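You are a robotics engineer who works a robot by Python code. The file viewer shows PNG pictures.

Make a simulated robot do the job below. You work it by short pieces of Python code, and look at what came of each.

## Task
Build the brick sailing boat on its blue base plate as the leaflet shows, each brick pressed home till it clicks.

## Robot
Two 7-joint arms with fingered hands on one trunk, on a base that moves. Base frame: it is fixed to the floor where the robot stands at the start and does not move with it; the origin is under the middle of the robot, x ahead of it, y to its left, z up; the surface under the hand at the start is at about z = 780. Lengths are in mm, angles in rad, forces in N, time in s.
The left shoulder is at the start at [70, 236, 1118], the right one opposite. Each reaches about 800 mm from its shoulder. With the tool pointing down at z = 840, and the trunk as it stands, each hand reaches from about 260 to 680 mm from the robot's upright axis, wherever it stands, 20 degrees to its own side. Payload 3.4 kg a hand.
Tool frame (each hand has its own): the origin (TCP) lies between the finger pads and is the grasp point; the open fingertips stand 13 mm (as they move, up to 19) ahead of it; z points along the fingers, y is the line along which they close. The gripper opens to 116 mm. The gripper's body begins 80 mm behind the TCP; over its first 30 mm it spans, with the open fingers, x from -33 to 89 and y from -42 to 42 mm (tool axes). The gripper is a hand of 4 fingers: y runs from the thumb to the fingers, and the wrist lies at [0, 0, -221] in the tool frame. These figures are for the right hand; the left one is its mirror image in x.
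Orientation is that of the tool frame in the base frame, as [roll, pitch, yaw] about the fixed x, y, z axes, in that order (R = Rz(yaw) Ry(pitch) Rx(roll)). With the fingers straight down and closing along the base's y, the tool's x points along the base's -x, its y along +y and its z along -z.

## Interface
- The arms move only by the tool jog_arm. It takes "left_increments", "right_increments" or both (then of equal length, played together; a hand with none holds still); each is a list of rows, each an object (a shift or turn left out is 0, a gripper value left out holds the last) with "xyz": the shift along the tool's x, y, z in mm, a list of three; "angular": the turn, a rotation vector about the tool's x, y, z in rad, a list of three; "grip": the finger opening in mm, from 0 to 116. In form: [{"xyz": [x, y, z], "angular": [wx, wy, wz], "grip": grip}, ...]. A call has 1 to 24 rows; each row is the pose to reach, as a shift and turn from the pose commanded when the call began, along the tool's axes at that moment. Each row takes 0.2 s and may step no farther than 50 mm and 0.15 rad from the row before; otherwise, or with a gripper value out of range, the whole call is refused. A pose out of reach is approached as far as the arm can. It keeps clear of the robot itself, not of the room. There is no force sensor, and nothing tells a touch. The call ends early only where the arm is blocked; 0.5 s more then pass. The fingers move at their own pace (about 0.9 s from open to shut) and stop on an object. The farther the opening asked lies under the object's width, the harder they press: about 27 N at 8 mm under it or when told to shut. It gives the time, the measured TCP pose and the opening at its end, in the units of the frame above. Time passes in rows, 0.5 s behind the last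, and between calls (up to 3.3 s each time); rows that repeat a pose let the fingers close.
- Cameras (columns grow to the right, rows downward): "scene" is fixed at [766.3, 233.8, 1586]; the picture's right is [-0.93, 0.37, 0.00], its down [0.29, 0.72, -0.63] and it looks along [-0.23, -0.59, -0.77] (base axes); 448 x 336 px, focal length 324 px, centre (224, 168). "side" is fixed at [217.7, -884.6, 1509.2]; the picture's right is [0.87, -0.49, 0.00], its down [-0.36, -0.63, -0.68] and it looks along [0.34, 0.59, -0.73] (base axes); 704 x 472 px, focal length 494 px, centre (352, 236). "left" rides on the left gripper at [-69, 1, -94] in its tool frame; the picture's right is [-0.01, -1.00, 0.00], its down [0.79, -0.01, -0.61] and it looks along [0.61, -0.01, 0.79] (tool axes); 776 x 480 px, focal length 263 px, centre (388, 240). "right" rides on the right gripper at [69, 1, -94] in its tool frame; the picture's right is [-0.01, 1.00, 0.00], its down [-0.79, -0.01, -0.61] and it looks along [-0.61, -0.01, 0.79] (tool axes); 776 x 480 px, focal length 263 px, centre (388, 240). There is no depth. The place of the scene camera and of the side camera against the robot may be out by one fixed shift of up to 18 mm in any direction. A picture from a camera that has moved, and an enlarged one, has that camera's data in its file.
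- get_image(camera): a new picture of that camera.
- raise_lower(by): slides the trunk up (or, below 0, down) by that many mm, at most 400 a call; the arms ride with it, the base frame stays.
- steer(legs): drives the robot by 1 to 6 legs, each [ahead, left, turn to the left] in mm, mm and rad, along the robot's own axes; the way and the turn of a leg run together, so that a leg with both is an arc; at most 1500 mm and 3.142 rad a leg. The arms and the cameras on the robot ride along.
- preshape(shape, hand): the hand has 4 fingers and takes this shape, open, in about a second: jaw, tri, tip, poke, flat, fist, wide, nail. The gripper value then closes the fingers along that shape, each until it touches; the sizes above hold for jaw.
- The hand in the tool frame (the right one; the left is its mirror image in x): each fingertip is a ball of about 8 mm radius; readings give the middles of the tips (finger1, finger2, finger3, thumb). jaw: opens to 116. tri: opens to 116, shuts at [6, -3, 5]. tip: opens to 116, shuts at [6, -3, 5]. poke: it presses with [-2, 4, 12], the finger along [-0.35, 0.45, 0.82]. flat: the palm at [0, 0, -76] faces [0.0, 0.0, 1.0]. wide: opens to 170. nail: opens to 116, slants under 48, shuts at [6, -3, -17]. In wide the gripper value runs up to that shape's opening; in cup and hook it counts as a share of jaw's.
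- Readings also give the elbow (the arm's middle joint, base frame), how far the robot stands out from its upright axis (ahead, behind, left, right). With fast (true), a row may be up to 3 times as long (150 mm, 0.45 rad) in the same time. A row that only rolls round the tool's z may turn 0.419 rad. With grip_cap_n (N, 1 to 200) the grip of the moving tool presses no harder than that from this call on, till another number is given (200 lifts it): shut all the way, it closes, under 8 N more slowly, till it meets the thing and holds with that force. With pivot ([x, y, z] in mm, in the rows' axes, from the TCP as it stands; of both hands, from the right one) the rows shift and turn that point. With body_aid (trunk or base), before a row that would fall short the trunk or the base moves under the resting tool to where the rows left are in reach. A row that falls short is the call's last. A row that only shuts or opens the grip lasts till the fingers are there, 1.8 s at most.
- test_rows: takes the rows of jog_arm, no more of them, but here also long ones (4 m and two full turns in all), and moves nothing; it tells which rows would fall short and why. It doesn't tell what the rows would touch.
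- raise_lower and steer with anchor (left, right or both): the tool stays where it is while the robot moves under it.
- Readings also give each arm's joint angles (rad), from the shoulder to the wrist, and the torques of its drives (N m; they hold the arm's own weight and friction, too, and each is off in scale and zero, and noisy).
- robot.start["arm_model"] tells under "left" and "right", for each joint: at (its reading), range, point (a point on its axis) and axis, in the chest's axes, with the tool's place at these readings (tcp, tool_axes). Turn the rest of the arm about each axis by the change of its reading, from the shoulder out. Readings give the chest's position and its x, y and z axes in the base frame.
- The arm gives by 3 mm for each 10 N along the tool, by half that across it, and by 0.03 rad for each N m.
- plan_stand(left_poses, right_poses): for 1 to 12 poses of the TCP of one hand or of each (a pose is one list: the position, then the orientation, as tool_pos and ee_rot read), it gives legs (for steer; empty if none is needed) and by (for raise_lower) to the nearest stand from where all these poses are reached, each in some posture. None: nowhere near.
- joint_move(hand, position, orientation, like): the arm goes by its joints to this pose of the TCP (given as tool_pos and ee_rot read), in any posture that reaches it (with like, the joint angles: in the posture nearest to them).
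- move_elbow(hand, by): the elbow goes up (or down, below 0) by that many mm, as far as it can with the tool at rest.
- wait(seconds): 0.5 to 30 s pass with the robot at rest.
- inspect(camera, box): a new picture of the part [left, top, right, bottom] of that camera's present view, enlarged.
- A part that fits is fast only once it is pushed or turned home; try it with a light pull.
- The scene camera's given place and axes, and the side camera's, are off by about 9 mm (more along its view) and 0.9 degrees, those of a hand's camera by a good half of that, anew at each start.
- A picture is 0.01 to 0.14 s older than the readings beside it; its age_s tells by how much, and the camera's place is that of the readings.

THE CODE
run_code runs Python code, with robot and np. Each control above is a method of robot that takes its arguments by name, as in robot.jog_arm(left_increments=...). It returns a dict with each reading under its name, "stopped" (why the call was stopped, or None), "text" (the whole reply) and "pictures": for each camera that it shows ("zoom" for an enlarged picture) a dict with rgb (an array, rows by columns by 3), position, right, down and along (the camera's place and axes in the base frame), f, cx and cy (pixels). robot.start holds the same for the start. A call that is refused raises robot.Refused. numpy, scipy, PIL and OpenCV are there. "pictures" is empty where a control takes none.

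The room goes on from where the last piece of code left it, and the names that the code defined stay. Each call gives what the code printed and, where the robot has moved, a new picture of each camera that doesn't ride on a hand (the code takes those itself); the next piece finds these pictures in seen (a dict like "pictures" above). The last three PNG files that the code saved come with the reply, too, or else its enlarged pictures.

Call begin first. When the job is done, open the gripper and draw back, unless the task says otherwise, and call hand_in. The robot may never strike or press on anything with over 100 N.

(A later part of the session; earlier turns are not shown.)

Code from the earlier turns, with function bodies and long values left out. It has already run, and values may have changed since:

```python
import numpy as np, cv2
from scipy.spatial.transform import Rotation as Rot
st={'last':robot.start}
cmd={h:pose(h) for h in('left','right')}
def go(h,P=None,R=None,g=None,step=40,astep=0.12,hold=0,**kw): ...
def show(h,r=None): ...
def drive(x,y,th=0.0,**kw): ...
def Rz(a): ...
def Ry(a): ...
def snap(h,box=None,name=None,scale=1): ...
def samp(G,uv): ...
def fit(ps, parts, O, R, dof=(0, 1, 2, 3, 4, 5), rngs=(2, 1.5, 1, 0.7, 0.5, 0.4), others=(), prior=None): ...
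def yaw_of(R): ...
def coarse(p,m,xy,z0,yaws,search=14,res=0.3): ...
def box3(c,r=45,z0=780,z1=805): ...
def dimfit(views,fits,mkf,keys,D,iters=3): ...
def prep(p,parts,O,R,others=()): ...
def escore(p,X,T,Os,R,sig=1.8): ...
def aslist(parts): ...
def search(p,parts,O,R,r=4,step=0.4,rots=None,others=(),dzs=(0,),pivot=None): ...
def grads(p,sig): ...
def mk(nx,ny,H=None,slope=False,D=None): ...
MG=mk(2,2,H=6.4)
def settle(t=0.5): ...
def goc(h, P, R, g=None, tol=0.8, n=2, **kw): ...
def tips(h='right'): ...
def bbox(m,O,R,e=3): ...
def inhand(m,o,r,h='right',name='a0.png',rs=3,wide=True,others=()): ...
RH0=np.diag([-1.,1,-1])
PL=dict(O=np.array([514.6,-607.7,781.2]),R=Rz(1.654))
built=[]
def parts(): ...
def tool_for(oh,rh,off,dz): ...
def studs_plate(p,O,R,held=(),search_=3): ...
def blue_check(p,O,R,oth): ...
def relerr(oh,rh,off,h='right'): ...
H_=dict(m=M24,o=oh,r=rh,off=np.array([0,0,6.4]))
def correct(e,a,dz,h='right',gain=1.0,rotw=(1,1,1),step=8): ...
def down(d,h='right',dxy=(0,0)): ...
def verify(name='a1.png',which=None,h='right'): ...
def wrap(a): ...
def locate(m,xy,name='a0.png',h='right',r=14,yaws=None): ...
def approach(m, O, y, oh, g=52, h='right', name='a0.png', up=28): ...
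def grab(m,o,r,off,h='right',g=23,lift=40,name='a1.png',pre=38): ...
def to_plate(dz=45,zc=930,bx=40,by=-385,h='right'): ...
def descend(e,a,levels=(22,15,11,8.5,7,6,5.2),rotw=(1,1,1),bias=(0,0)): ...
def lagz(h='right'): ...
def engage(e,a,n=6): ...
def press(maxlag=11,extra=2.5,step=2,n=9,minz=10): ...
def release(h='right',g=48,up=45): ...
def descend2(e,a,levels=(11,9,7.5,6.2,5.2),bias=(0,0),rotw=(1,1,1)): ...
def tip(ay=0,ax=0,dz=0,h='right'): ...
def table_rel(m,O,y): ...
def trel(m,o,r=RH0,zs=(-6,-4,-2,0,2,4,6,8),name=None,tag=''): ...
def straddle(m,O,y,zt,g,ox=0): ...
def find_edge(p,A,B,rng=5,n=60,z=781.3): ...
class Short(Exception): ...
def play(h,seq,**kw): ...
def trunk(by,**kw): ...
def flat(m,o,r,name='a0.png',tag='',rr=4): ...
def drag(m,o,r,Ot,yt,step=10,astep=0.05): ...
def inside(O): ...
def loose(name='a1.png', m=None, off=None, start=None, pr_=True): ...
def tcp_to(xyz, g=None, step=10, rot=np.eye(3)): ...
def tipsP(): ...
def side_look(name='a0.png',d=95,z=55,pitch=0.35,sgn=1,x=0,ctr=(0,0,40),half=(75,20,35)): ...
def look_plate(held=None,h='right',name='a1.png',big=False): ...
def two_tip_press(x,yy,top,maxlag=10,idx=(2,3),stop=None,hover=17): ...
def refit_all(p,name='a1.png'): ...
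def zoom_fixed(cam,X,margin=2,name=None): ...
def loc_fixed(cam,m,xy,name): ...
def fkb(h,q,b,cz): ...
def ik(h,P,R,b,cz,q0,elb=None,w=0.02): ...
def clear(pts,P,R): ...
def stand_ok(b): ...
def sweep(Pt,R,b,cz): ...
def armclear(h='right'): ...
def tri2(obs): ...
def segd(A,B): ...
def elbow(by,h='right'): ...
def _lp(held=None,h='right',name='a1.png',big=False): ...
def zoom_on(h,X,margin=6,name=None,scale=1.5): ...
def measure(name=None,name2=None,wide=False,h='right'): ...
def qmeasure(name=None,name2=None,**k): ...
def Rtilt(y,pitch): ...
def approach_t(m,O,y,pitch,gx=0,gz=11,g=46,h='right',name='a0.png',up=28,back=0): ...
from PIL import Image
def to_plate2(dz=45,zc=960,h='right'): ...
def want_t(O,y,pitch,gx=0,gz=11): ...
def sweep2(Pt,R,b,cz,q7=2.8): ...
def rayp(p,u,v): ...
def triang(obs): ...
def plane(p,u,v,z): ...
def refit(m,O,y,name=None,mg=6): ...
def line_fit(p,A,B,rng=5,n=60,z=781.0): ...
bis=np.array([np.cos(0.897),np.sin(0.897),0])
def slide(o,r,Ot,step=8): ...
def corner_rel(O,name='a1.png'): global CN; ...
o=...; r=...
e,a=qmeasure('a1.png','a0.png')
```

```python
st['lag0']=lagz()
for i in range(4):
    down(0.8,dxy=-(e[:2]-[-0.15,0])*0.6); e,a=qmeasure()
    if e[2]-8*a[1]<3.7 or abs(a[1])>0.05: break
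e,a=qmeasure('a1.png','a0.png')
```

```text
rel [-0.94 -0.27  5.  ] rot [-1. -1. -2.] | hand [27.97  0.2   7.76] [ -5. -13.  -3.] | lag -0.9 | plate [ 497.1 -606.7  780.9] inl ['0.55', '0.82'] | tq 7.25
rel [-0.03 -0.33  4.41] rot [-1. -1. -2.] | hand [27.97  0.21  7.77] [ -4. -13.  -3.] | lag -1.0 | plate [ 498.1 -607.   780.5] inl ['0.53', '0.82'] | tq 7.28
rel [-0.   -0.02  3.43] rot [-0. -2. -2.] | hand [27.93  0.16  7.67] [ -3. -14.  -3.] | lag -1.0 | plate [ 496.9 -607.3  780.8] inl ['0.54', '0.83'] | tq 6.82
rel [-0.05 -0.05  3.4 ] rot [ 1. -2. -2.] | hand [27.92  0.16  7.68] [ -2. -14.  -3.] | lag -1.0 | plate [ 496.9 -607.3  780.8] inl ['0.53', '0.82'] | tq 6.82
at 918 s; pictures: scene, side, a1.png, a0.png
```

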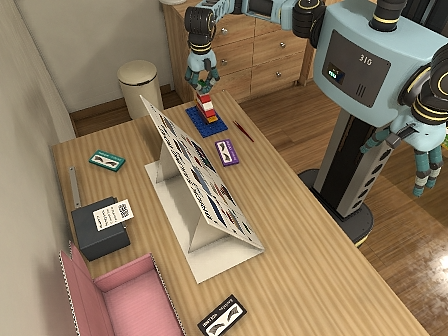

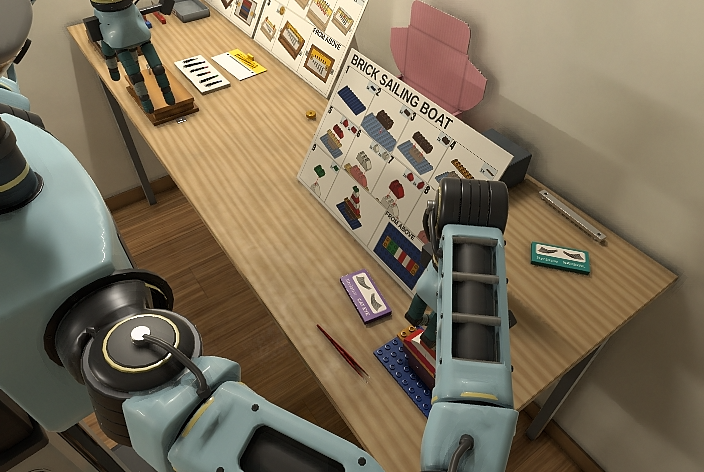

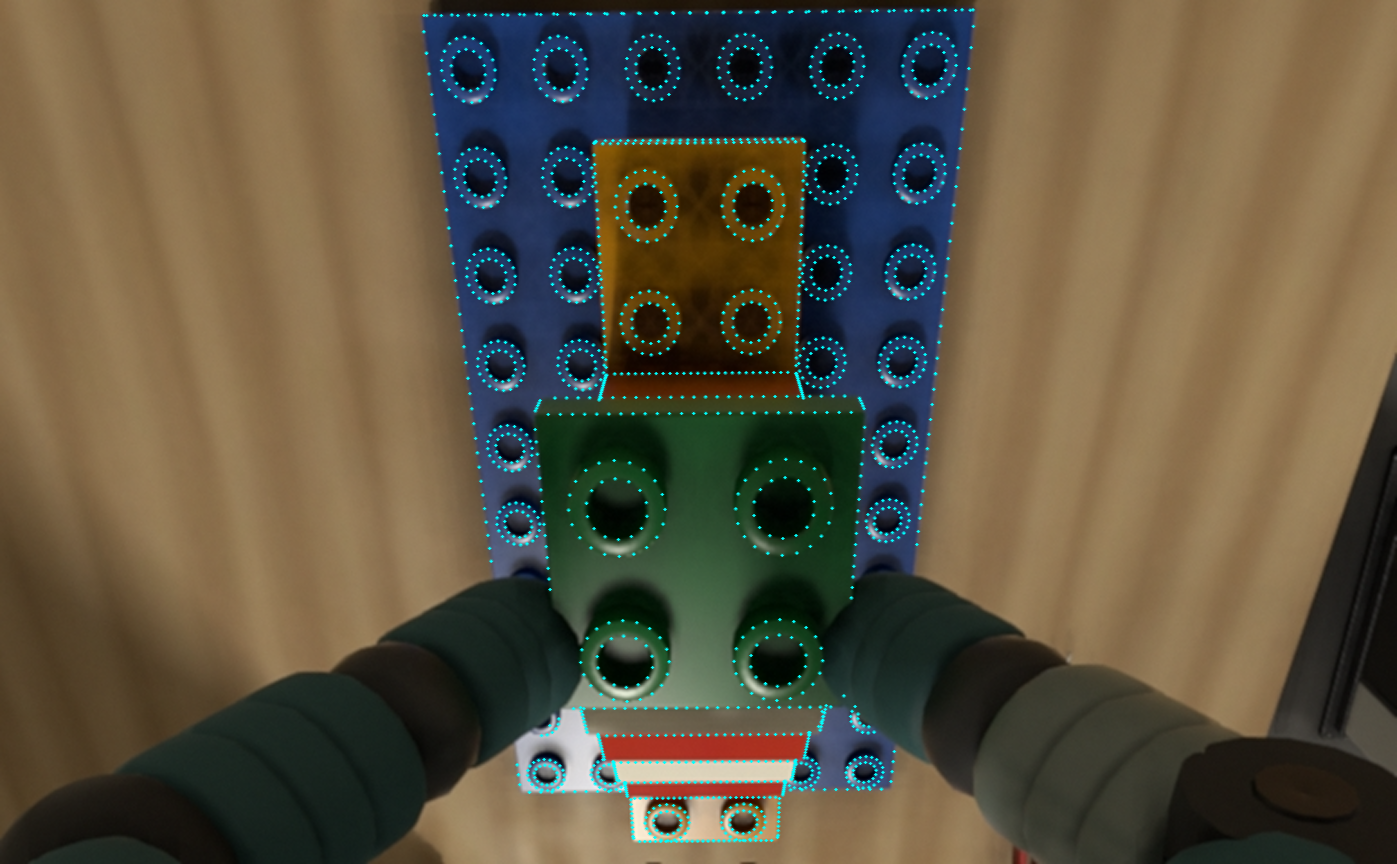

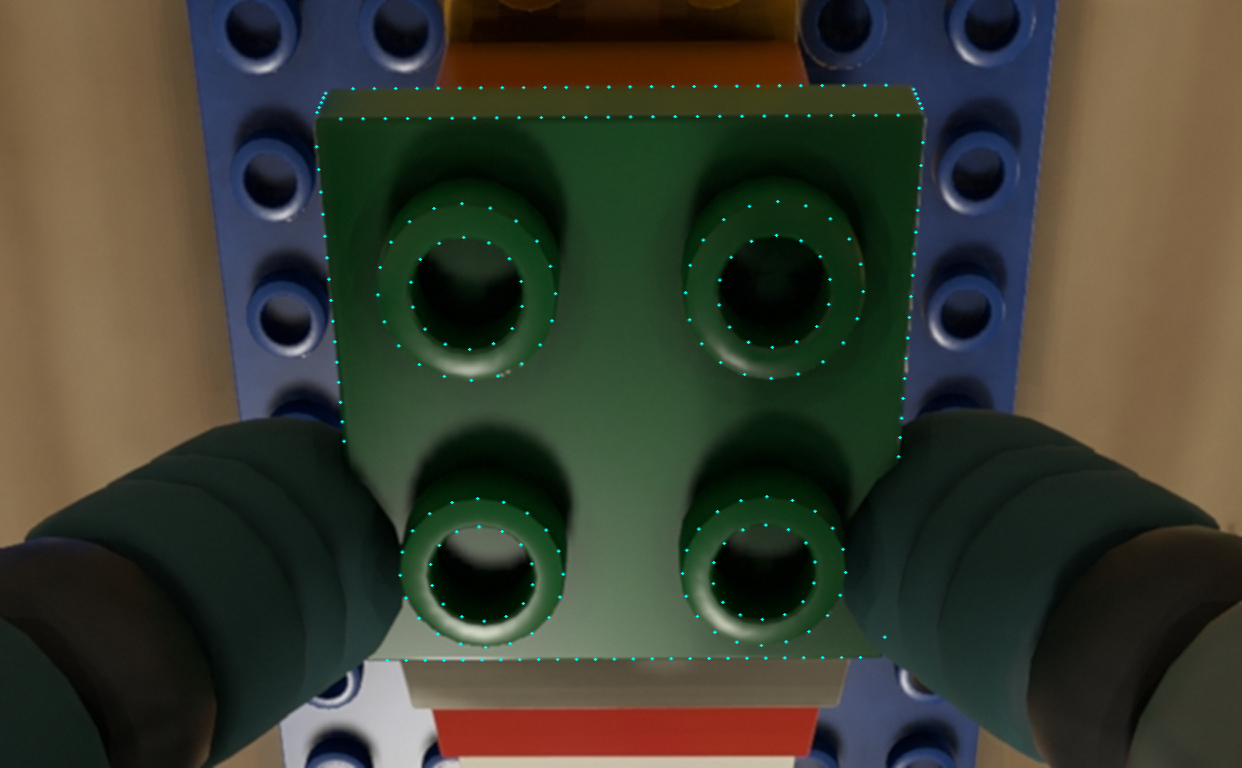

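```python
st['lag0']=-0.6
for i in range(8):
    down(1.2); e,a=qmeasure(); tips('right')
    if e[2]<0.35 or abs(a).max()>0.07 or lagz()-st['lag0']>7 or np.hypot(*e[:2])>1: break
e,a=qmeasure('a1.png','a0.png')
```

```text
rel [-0.02 -0.03  3.27] rot [ 6. 18. -2.] | hand [28.    0.19  7.39] [ 4.  5. -2.] | lag -0.2 | plate [ 497.1 -607.5  780.9] inl ['0.55', '0.86'] | tq 6.57
   tips [[19.5, 21.2, 5.0], [-18.8, 5.1, -0.3], [-18.6, -4.8, 0.5], [18.9, -19.5, 4.9]] open 19.7
rel [-0.04 -0.05  2.91] rot [ 5. 11. -3.] | hand [27.92  0.16  7.21] [ 3. -3. -1.] | lag 0.3 | plate [ 497.  -605.9  780.8] inl ['0.54', '0.87'] | tq 5.89
   tips [[19.5, 21.2, 5.0], [-18.8, 5.1, -0.3], [-18.6, -4.8, 0.5], [18.4, -19.8, 5.0]] open 19.7
rel [-0.02 -0.    2.4 ] rot [ 7. 53. -2.] | hand [28.17  0.07  6.95] [ 5. 37. -1.] | lag 0.7 | plate [ 497.2 -606.7  780.8] inl ['0.55', '0.9'] | tq 5.95
   tips [[19.5, 21.2, 5.0], [-18.8, 5.1, -0.3], [-18.6, -4.8, 0.5], [18.4, -19.8, 5.0]] open 19.8
rel [0.03 0.   1.39] rot [14. 22. -1.] | hand [27.96  0.11  7.13] [11.  6. -0.] | lag 1.8 | plate [ 496.1 -606.1  781.5] inl ['0.52', '0.9'] | tq 5.94
   tips [[19.5, 21.2, 5.0], [-18.8, 5.1, -0.3], [-18.6, -4.8, 0.5], [18.4, -19.8, 5.0]] open 19.8
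rel [ 0.03 -0.06  0.2 ] rot [ 4.  8. -5.] | hand [28.03  0.12  7.02] [ 2. -7. -3.] | lag 1.2 | plate [ 498.7 -606.   781. ] inl ['0.53', '0.83'] | tq 5.71
   tips [[19.5, 21.2, 5.0], [-18.8, 5.1, -0.3], [-18.6, -4.8, 0.5], [18.4, -19.8, 5.0]] open 19.8
rel [ 0.05 -0.07  0.19] rot [ 4.  8. -4.] | hand [28.02  0.13  7.04] [ 2. -8. -3.] | lag 1.2 | plate [ 498.7 -606.   781. ] inl ['0.51', '0.82'] | tq 5.71
at 920 s; pictures: scene, side, a1.png, a0.png
```

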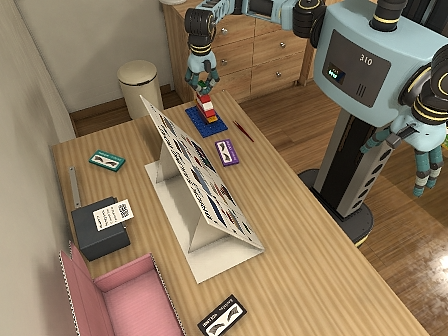

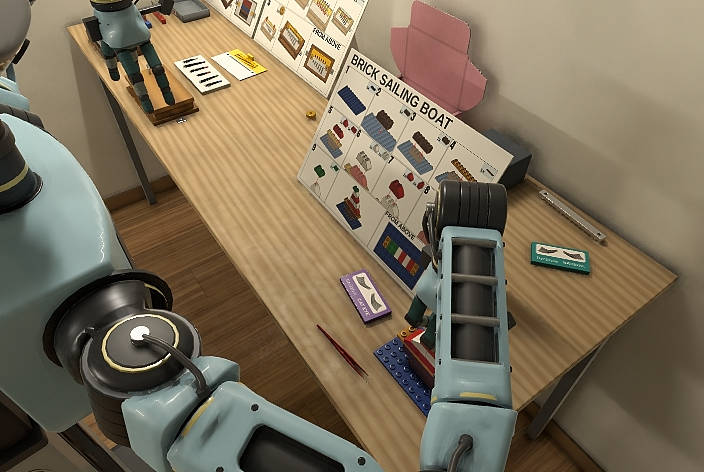

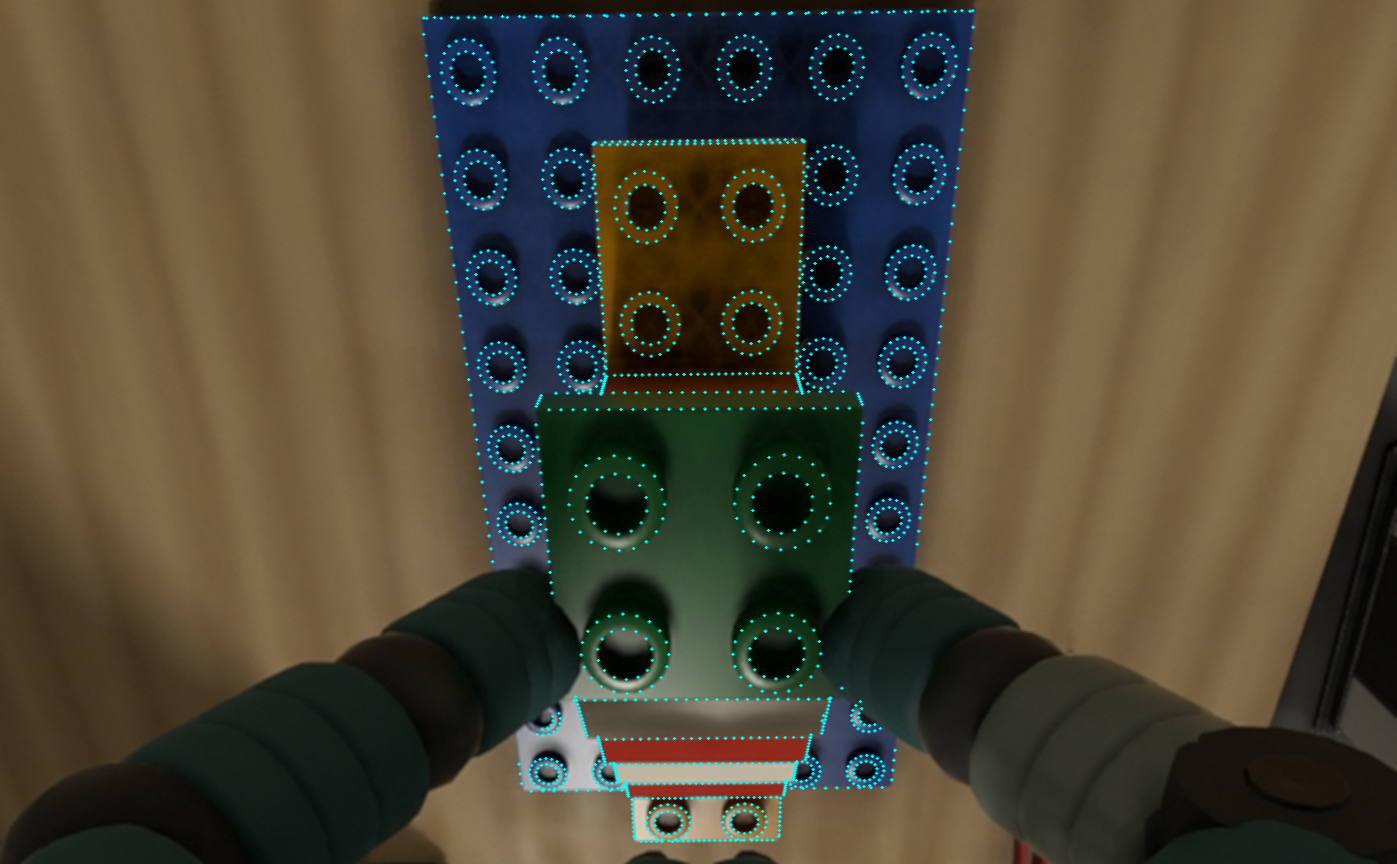

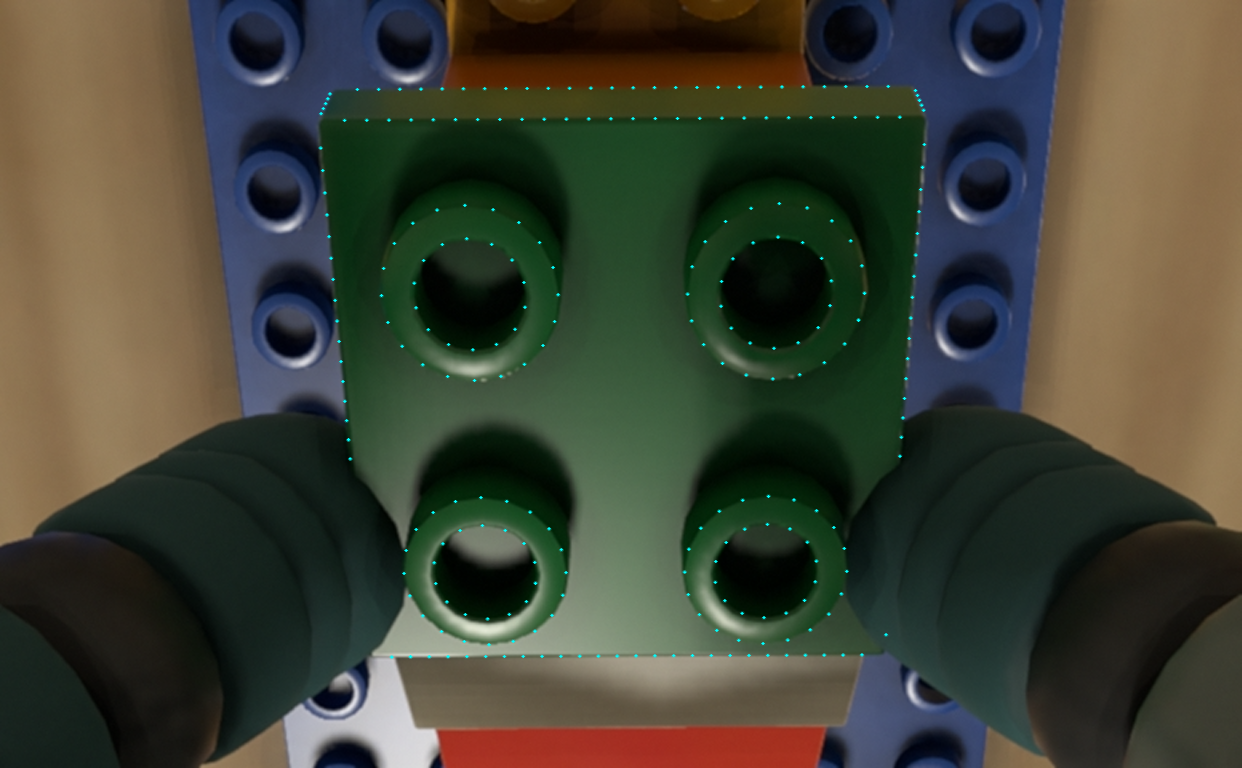

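```python
for i in range(3):
    down(1.3); e,a=qmeasure()
    if abs(a).max()>0.04: break
if abs(e[2])<0.4 and abs(a).max()<0.025:
    release(g=50,up=50)
```

```text
rel [ 0.07 -0.    0.12] rot [ 5.  6. -5.] | hand [28.02 -0.01  6.95] [  3. -10.  -3.] | lag 2.3 | plate [ 498.8 -605.9  781. ] inl ['0.53', '0.84'] | tq 5.23
rel [-0.01 -0.01  0.3 ] rot [ 4.  6. -5.] | hand [28.02 -0.14  6.54] [  5. -11.  -3.] | lag 4.4 | plate [ 497.2 -607.2  782. ] inl ['0.55', '0.83'] | tq 4.25
rel [-0.08 -0.06  0.28] rot [ 5.  6. -5.] | hand [28.11 -0.14  6.37] [  5. -12.  -2.] | lag 5.5 | plate [ 497.3 -607.   782.1] inl ['0.53', '0.83'] | tq 4.57
rel [-0.07 -0.03  0.23] rot [ 8.  7. -4.] | hand [28.04 -0.13  7.1 ] [  6. -10.  -1.] | lag 1.9 | plate [ 497.6 -605.7  782.3] inl ['0.53', '0.85'] | tq 7.2
   tips [[18.7, 34.2, 4.2], [-18.5, 31.8, 3.7], [-18.9, -32.9, 4.6], [19.3, -33.2, 4.6]] open 50.5
plate [ 497.22 -606.32  781.36] yaw 1.6844 tilt [2.38 0.51] studs 29 res 0.049 ring-edge diff [-0.05 -0.06  0.15] {'n': 2219, 'inl': 0.52, 'med': 0.111}
part 11 off [-0.28  0.05  0.65] rot [ 4. 13. -6.] {'n': 278, 'inl': 0.82, 'med': 0.039}
at 925 s; pictures: scene, side, a1.png
```

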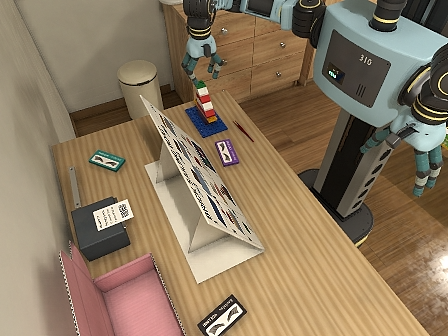

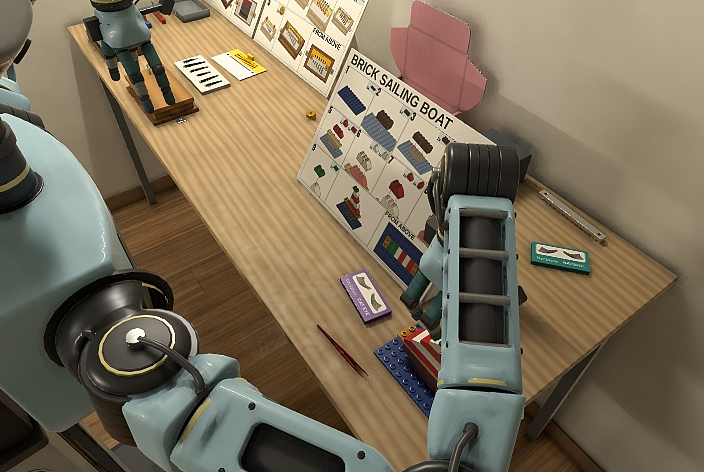

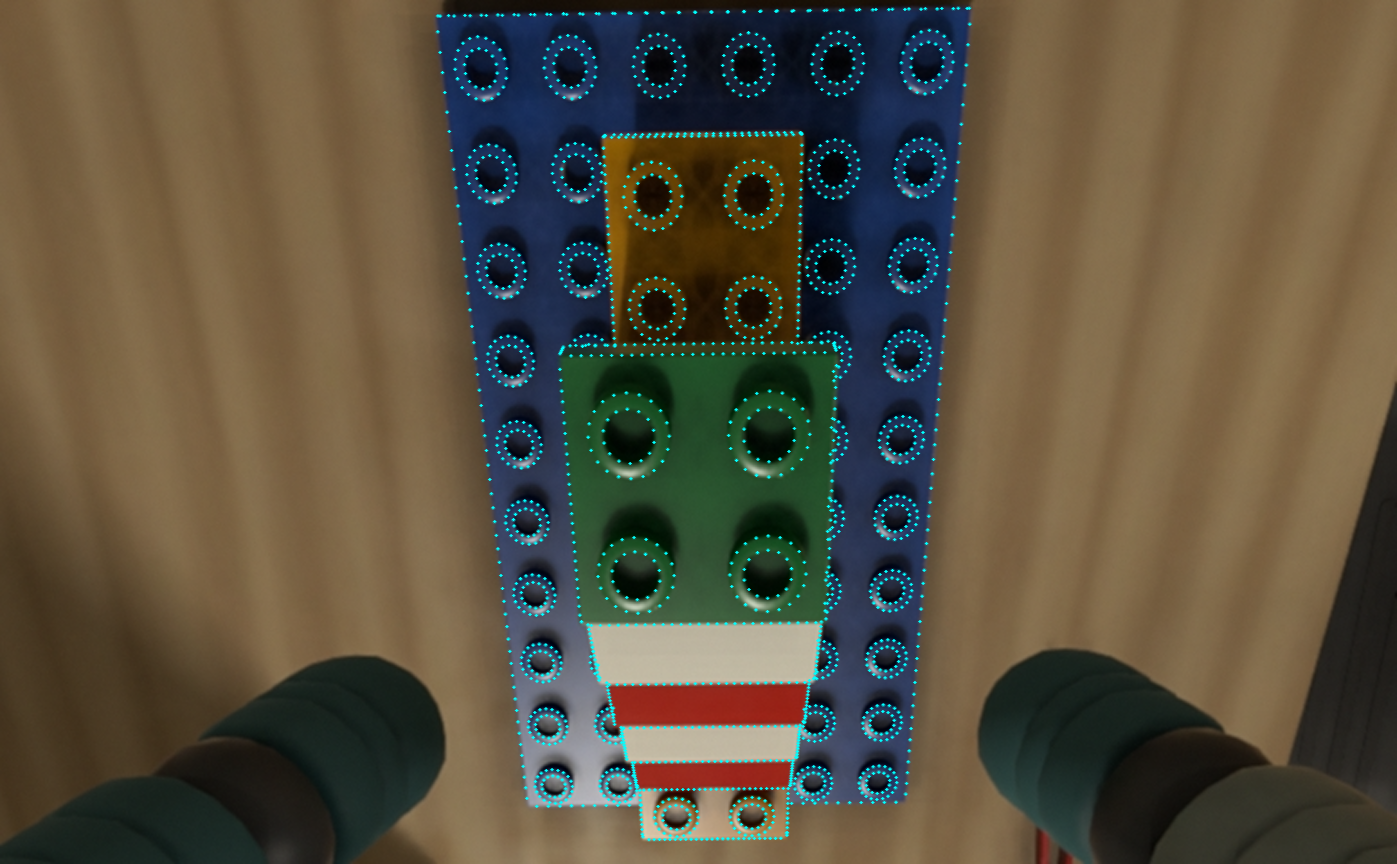

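```python
go('right',[440,-620,1010],Rtilt(1.68,0.0),g=116,hold=1)
def side_pose(d,z,pitch,x=0): return PL['O']+PL['R']@[x,d,z],PL['R']@Rz(-np.pi/2)@RH0.T@Ry(-pitch)
qn=np.array(st['last']['right_joint angles']); qn[6]=2.3
Ps,Rs=side_pose(85,80,0.8)
for b,cz in (((-150,-330,0.0),1080),((-200,-400,0.0),1080),((-200,-450,-0.2),1080),((-250,-450,0.0),1000),((-250,-550,0.0),1080)):
    q,err,pts=ik('right',Ps,Rs,b,cz,qn); Pf,Rf,_,_=fkb('right',q,b,cz); print(b,cz,q,round(err,1),round(1000*np.linalg.norm(Rot.from_matrix(Rf@Rs.T).as_rotvec())),pts[3])
```

```text
(-150, -330, 0.0) 1080 [ 1.09  1.29 -1.25  2.05 -2.32  0.9   2.43] 0.0 0 [  15.08 -819.44 1041.23]
(-200, -400, 0.0) 1080 [ 1.14  0.97 -1.25  1.86 -2.41  1.04  2.47] 0.0 0 [  35.04 -844.24 1015.  ]
(-200, -450, -0.2) 1080 [ 1.25  0.5  -1.36  1.61 -2.44  1.07  2.46] 0.0 0 [  37.77 -846.89 1007.37]
(-250, -450, 0.0) 1000 [ 1.38  0.72 -1.28  1.62 -2.27  1.17  2.4 ] 0.0 0 [  40.83 -844.56  967.32]
(-250, -550, 0.0) 1080 [ 1.3   0.44 -1.4   1.48 -2.48  1.13  2.62] 0.0 0 [  70.82 -876.27 1016.28]
at 926 s; pictures: scene, side
```

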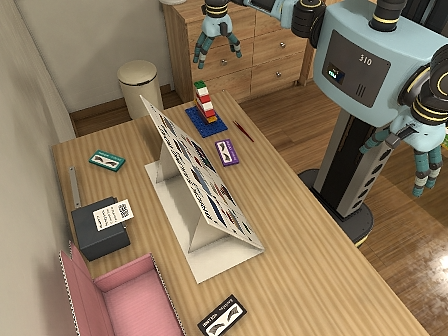

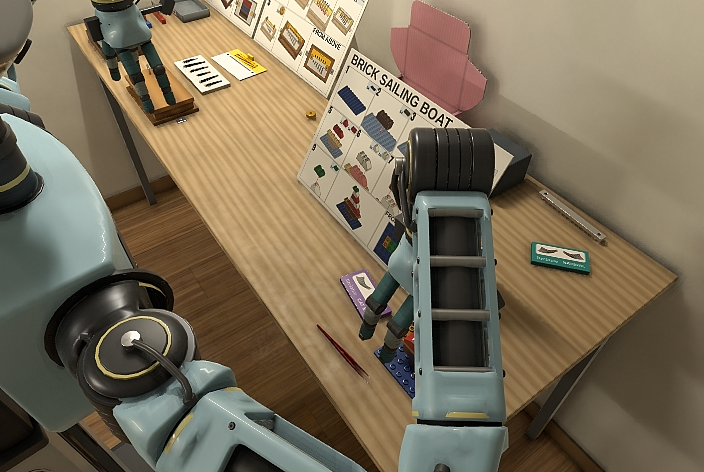

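```python
drive(-150,-350,0.0); show('right')
P0,R0=side_pose(190,200,0.3); go('right',P0,R0); show('right')
P1,R1=side_pose(150,110,0.8); go('right',P1,R1); 
go('right',Ps,Rs,step=20,hold=1); show('right')
p=snap('right',None,'a2.png',1)
B=PL['O']+(np.array([0,0,70])+np.array([[i*80,j*16,k*72] for i in(-1,1) for j in(-1,1) for k in(-1,1)]))@PL['R'].T
pz=zoom_on('right',B,margin=0); Image.fromarray(pz['rgb']).rotate(180).resize((1552,960),Image.LANCZOS).save('a0.png')
Oa,Ra=refit_all(pz,'a1.png')
```

```text
base [-149.5  -330.9     0.01]
right P [ 204.1 -649.2 1009.3] e [3.138, -0.002, -1.655] open 115.4 dP(meas-cmd) [0. 0. 0.] dR mrad [0. 0. 0.] 
   q [1.522, 1.384, -1.023, 2.161, -1.285, 1.988, 0.923] elb [-3.3, -832.2, 1100.8]
right P [ 305.8 -626.1  982.5] e [-3.14, 0.3, -3.033] open 115.4 dP(meas-cmd) [-3.12  1.66  0.68] dR mrad [-1.   -2.55 -5.51] 
   q [1.424, 1.276, -1.065, 2.086, -1.621, 1.679, 2.243] elb [26.9, -820.8, 1086.7]
right P [ 409.6 -615.2  864.1] e [-3.14, 0.802, -3.024] open 115.4 dP(meas-cmd) [-3.36  0.72  2.53] dR mrad [-0.35 -4.5   2.81] 
   q [1.133, 1.293, -1.326, 2.07, -2.368, 0.883, 2.48] elb [15.3, -822.7, 1051.4]
all [ 496.48 -607.14  780.86] {'n': 2898, 'inl': 0.33, 'med': 0.165}
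at 934 s; pictures: scene, side, a2.png, a0.png, a1.png
```

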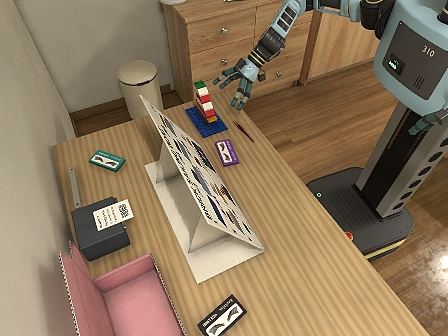

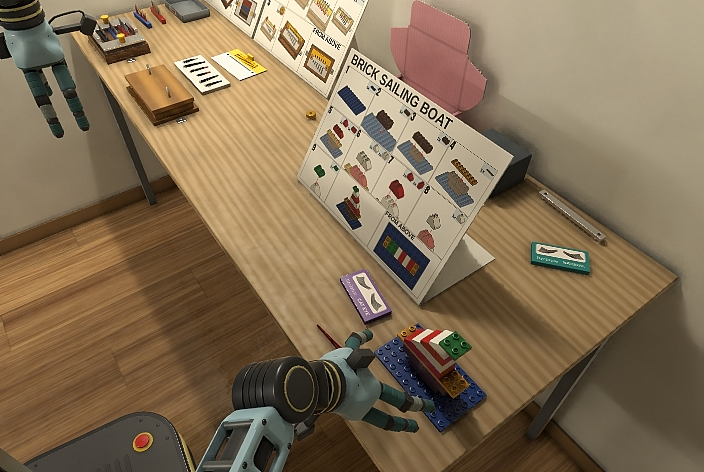

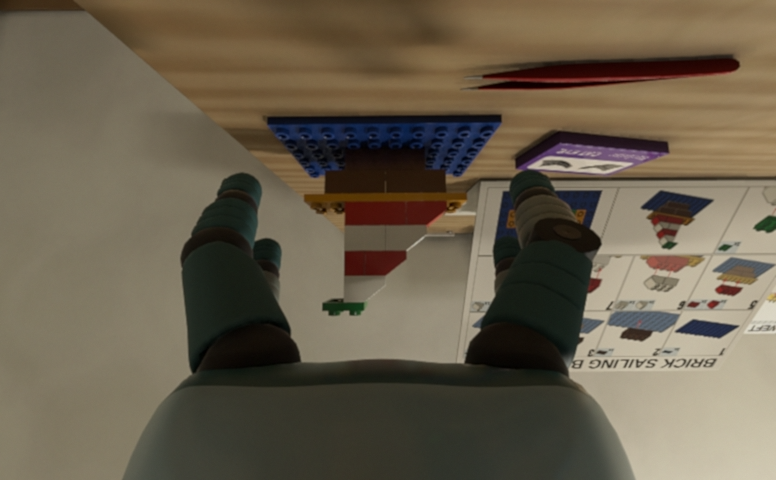

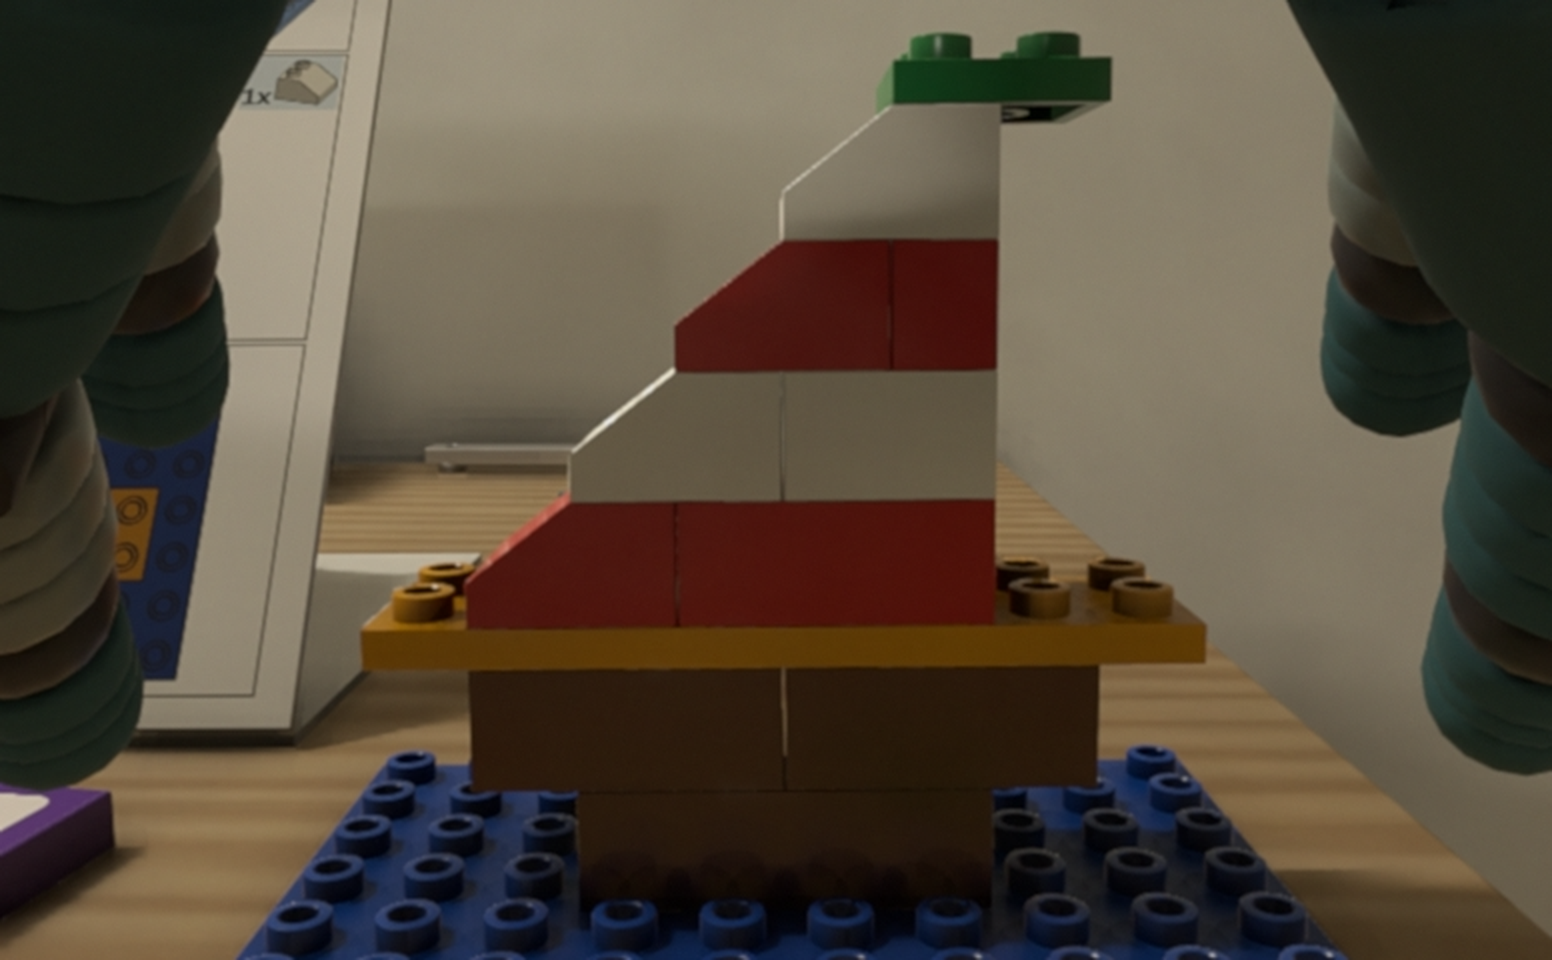

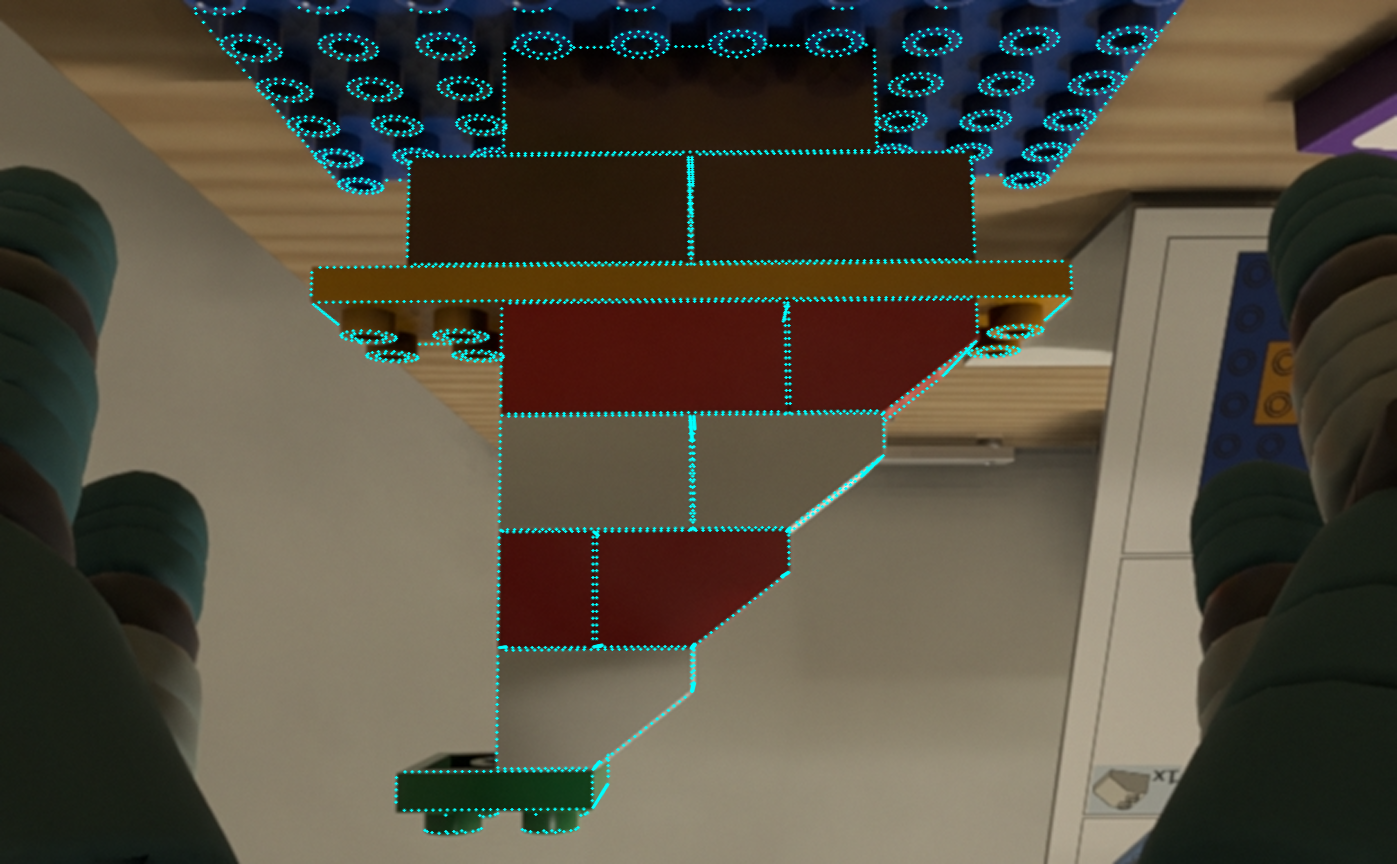

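```python
def seam(ctr,half,name,gain=1.0):
    B=PL['O']+(np.array(ctr)+np.array([[i*half[0],0,k*half[1]] for i in(-1,1) for k in(-1,1)]))@PL['R'].T
    pz=zoom_on('right',B,margin=0); im=np.clip(255*(pz['rgb']/255.)**gain,0,255).astype(np.uint8)
    Image.fromarray(im).rotate(180).resize((1552,960),Image.LANCZOS).save(name); return pz
seam((0,16,32),(66,28),'a0.png',0.6)
P2,R2=side_pose(80,112,0.8,x=-12); go('right',P2,R2,step=15,hold=1)
pz=seam((-12,16,108),(45,28),'a1.png',0.8)
Oa,Ra=PL['O'],PL['R']
pz2=zoom_on('right',PL['O']+(np.array([0,0,75])+np.array([[i*70,j*16,k*68] for i in(-1,1) for j in(-1,1) for k in(-1,1)]))@PL['R'].T,margin=0)
Oa,Ra=refit_all(pz2,None)
for i,(m,o_,r_) in enumerate(built):
    oth=[(m2,Oa+Ra@o2,Ra@r2) for j,(m2,o2,r2) in enumerate(built) if j!=i]
    O2,R2_,info=fit(pz2,m,Oa+Ra@o_,Ra@r_,dof=(2,),rngs=(1,.7,.5),others=oth); print(i,o_,'dz %.2f'%(Ra.T@(O2-Oa)-o_)[2],info['inl'])
```

```text
all [ 497.5  -607.36  782.11] {'n': 2677, 'inl': 0.39, 'med': 0.149}
0 [0.  0.  6.4] dz 0.48 0.62
1 [24.   0.  25.6] dz 0.15 0.65
2 [-24.    0.   25.6] dz 0.13 0.65
3 [ 0.   0.  44.8] dz -0.06 0.53
4 [-8.   0.  51.2] dz 0.06 0.42
5 [32.   0.  51.2] dz -0.11 0.35
6 [-16.    0.   70.4] dz -0.22 0.45
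7 [16.   0.  70.4] dz -0.17 0.43
8 [-24.    0.   89.6] dz 0.02 0.32
9 [ 0.   0.  89.6] dz -0.09 0.46
10 [-16.    0.  108.8] dz -0.17 0.37
11 [-32.   0. 128.] dz 0.10 0.3
at 935 s; pictures: scene, side, a0.png, a1.png
```

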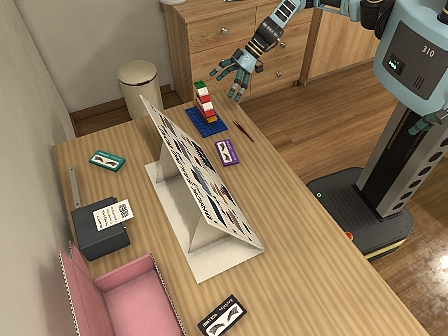

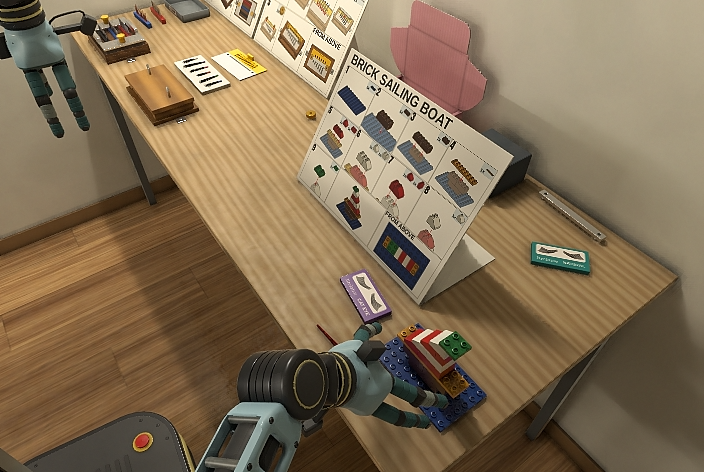

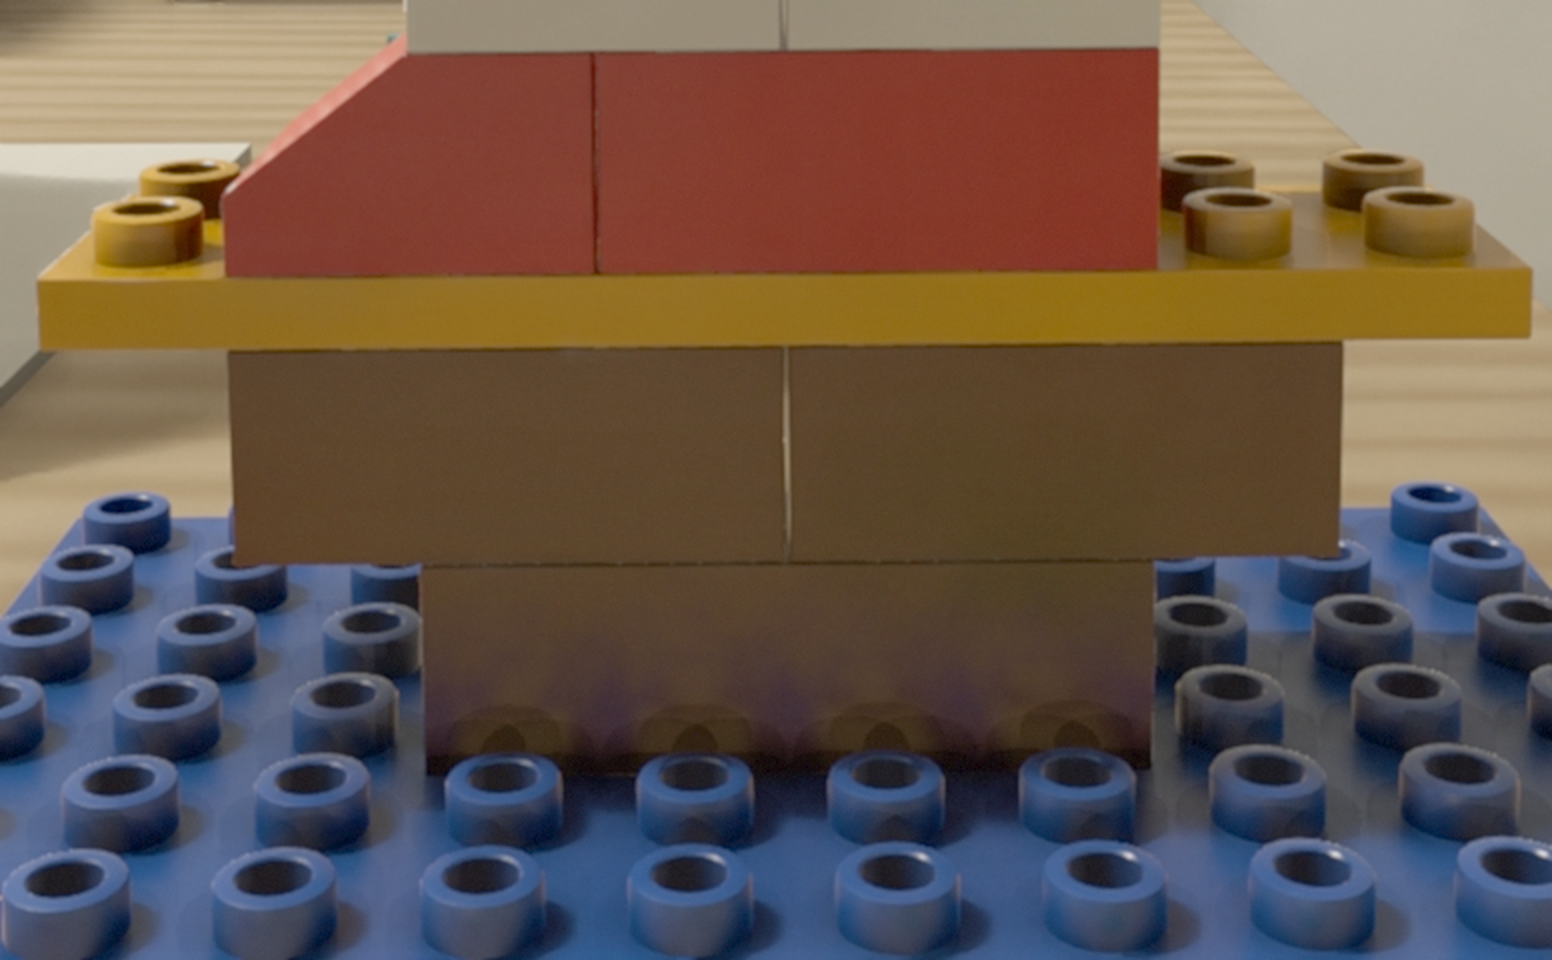

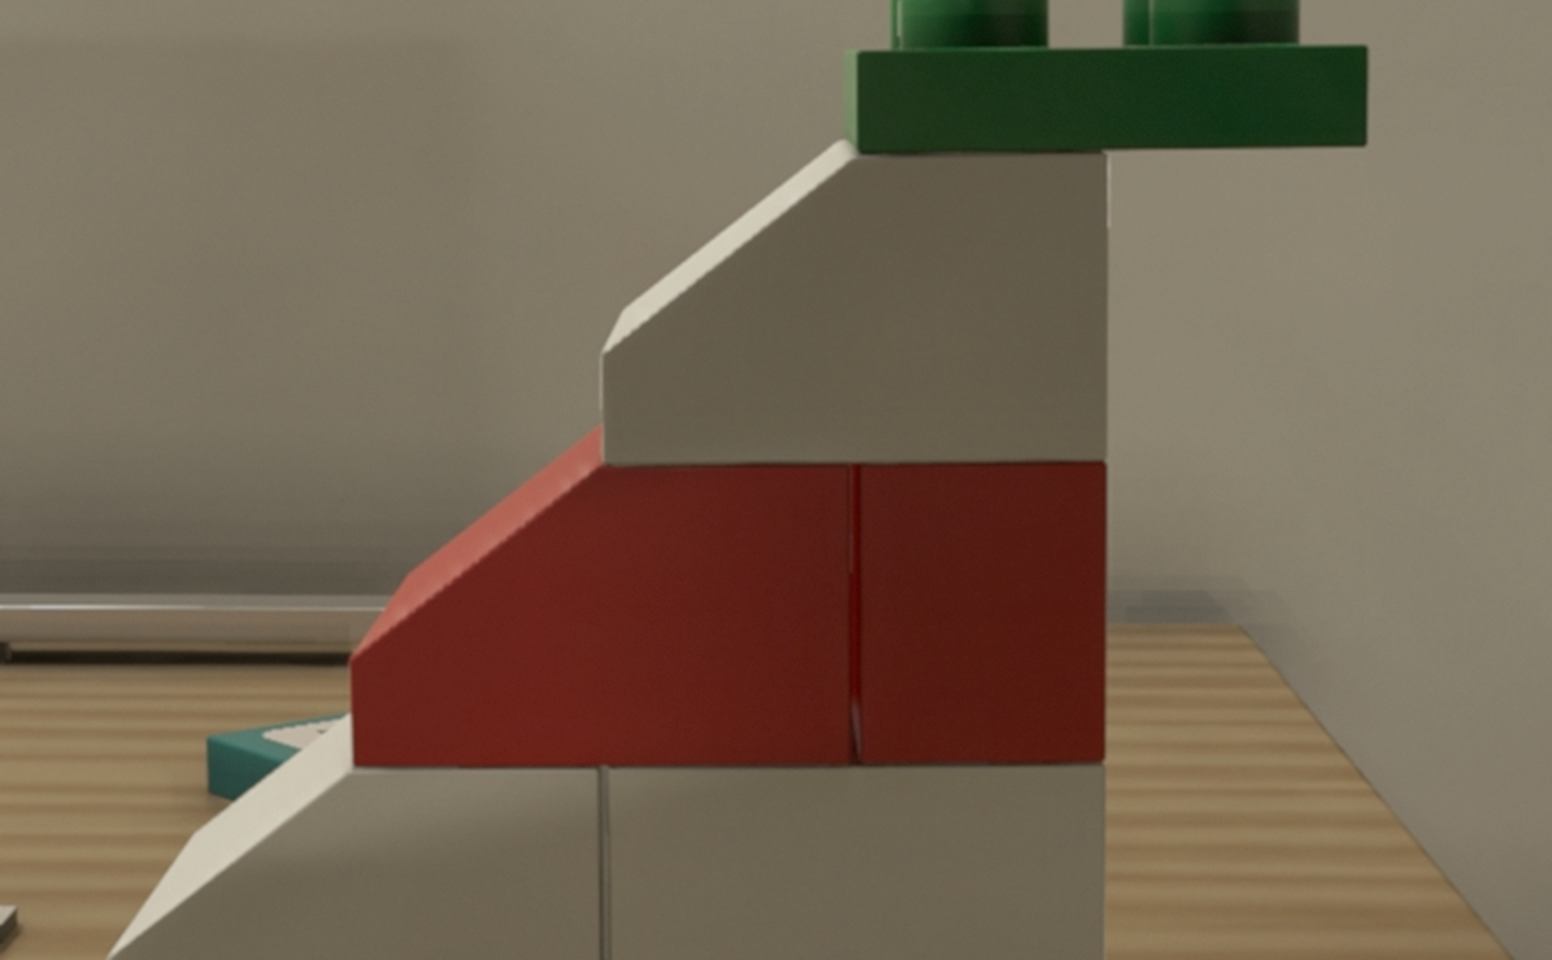

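```python
P1,R1=side_pose(170,140,0.8); go('right',P1,R1,step=25)
P0,R0=side_pose(260,230,0.3); go('right',P0,R0,g=116,hold=1); show('right')
settle(3)
print(st['last']['left_tool_pos'],st['last']['left_opening'])
r=robot.inspect(camera='side',box=[300,240,580,440]); Image.fromarray(r['pictures']['zoom']['rgb']).resize((1408,944),Image.LANCZOS).save('a0.png')
r=robot.get_image(camera='scene'); Image.fromarray(r['pictures']['scene']['rgb']).resize((896,672),Image.LANCZOS).save('a1.png')
try: Image.fromarray(robot.start['pictures']['scene']['rgb']).resize((896,672),Image.LANCZOS).save('a2.png')
except Exception as ex: print(ex)
```

```text
right P [ 235.8 -634.7 1011.8] e [3.141, 0.305, -3.032] open 115.4 dP(meas-cmd) [-3.64  0.98 -0.19] dR mrad [ 1.63 -7.29 -3.87] 
   q [1.422, 1.484, -0.915, 2.299, -1.44, 1.726, 2.283] elb [-30.5, -840.3, 1101.3]
[146.1, -42.0, 1063.4] 116.1
at 941 s; pictures: scene, side, a0.png, a1.png, a2.png
```

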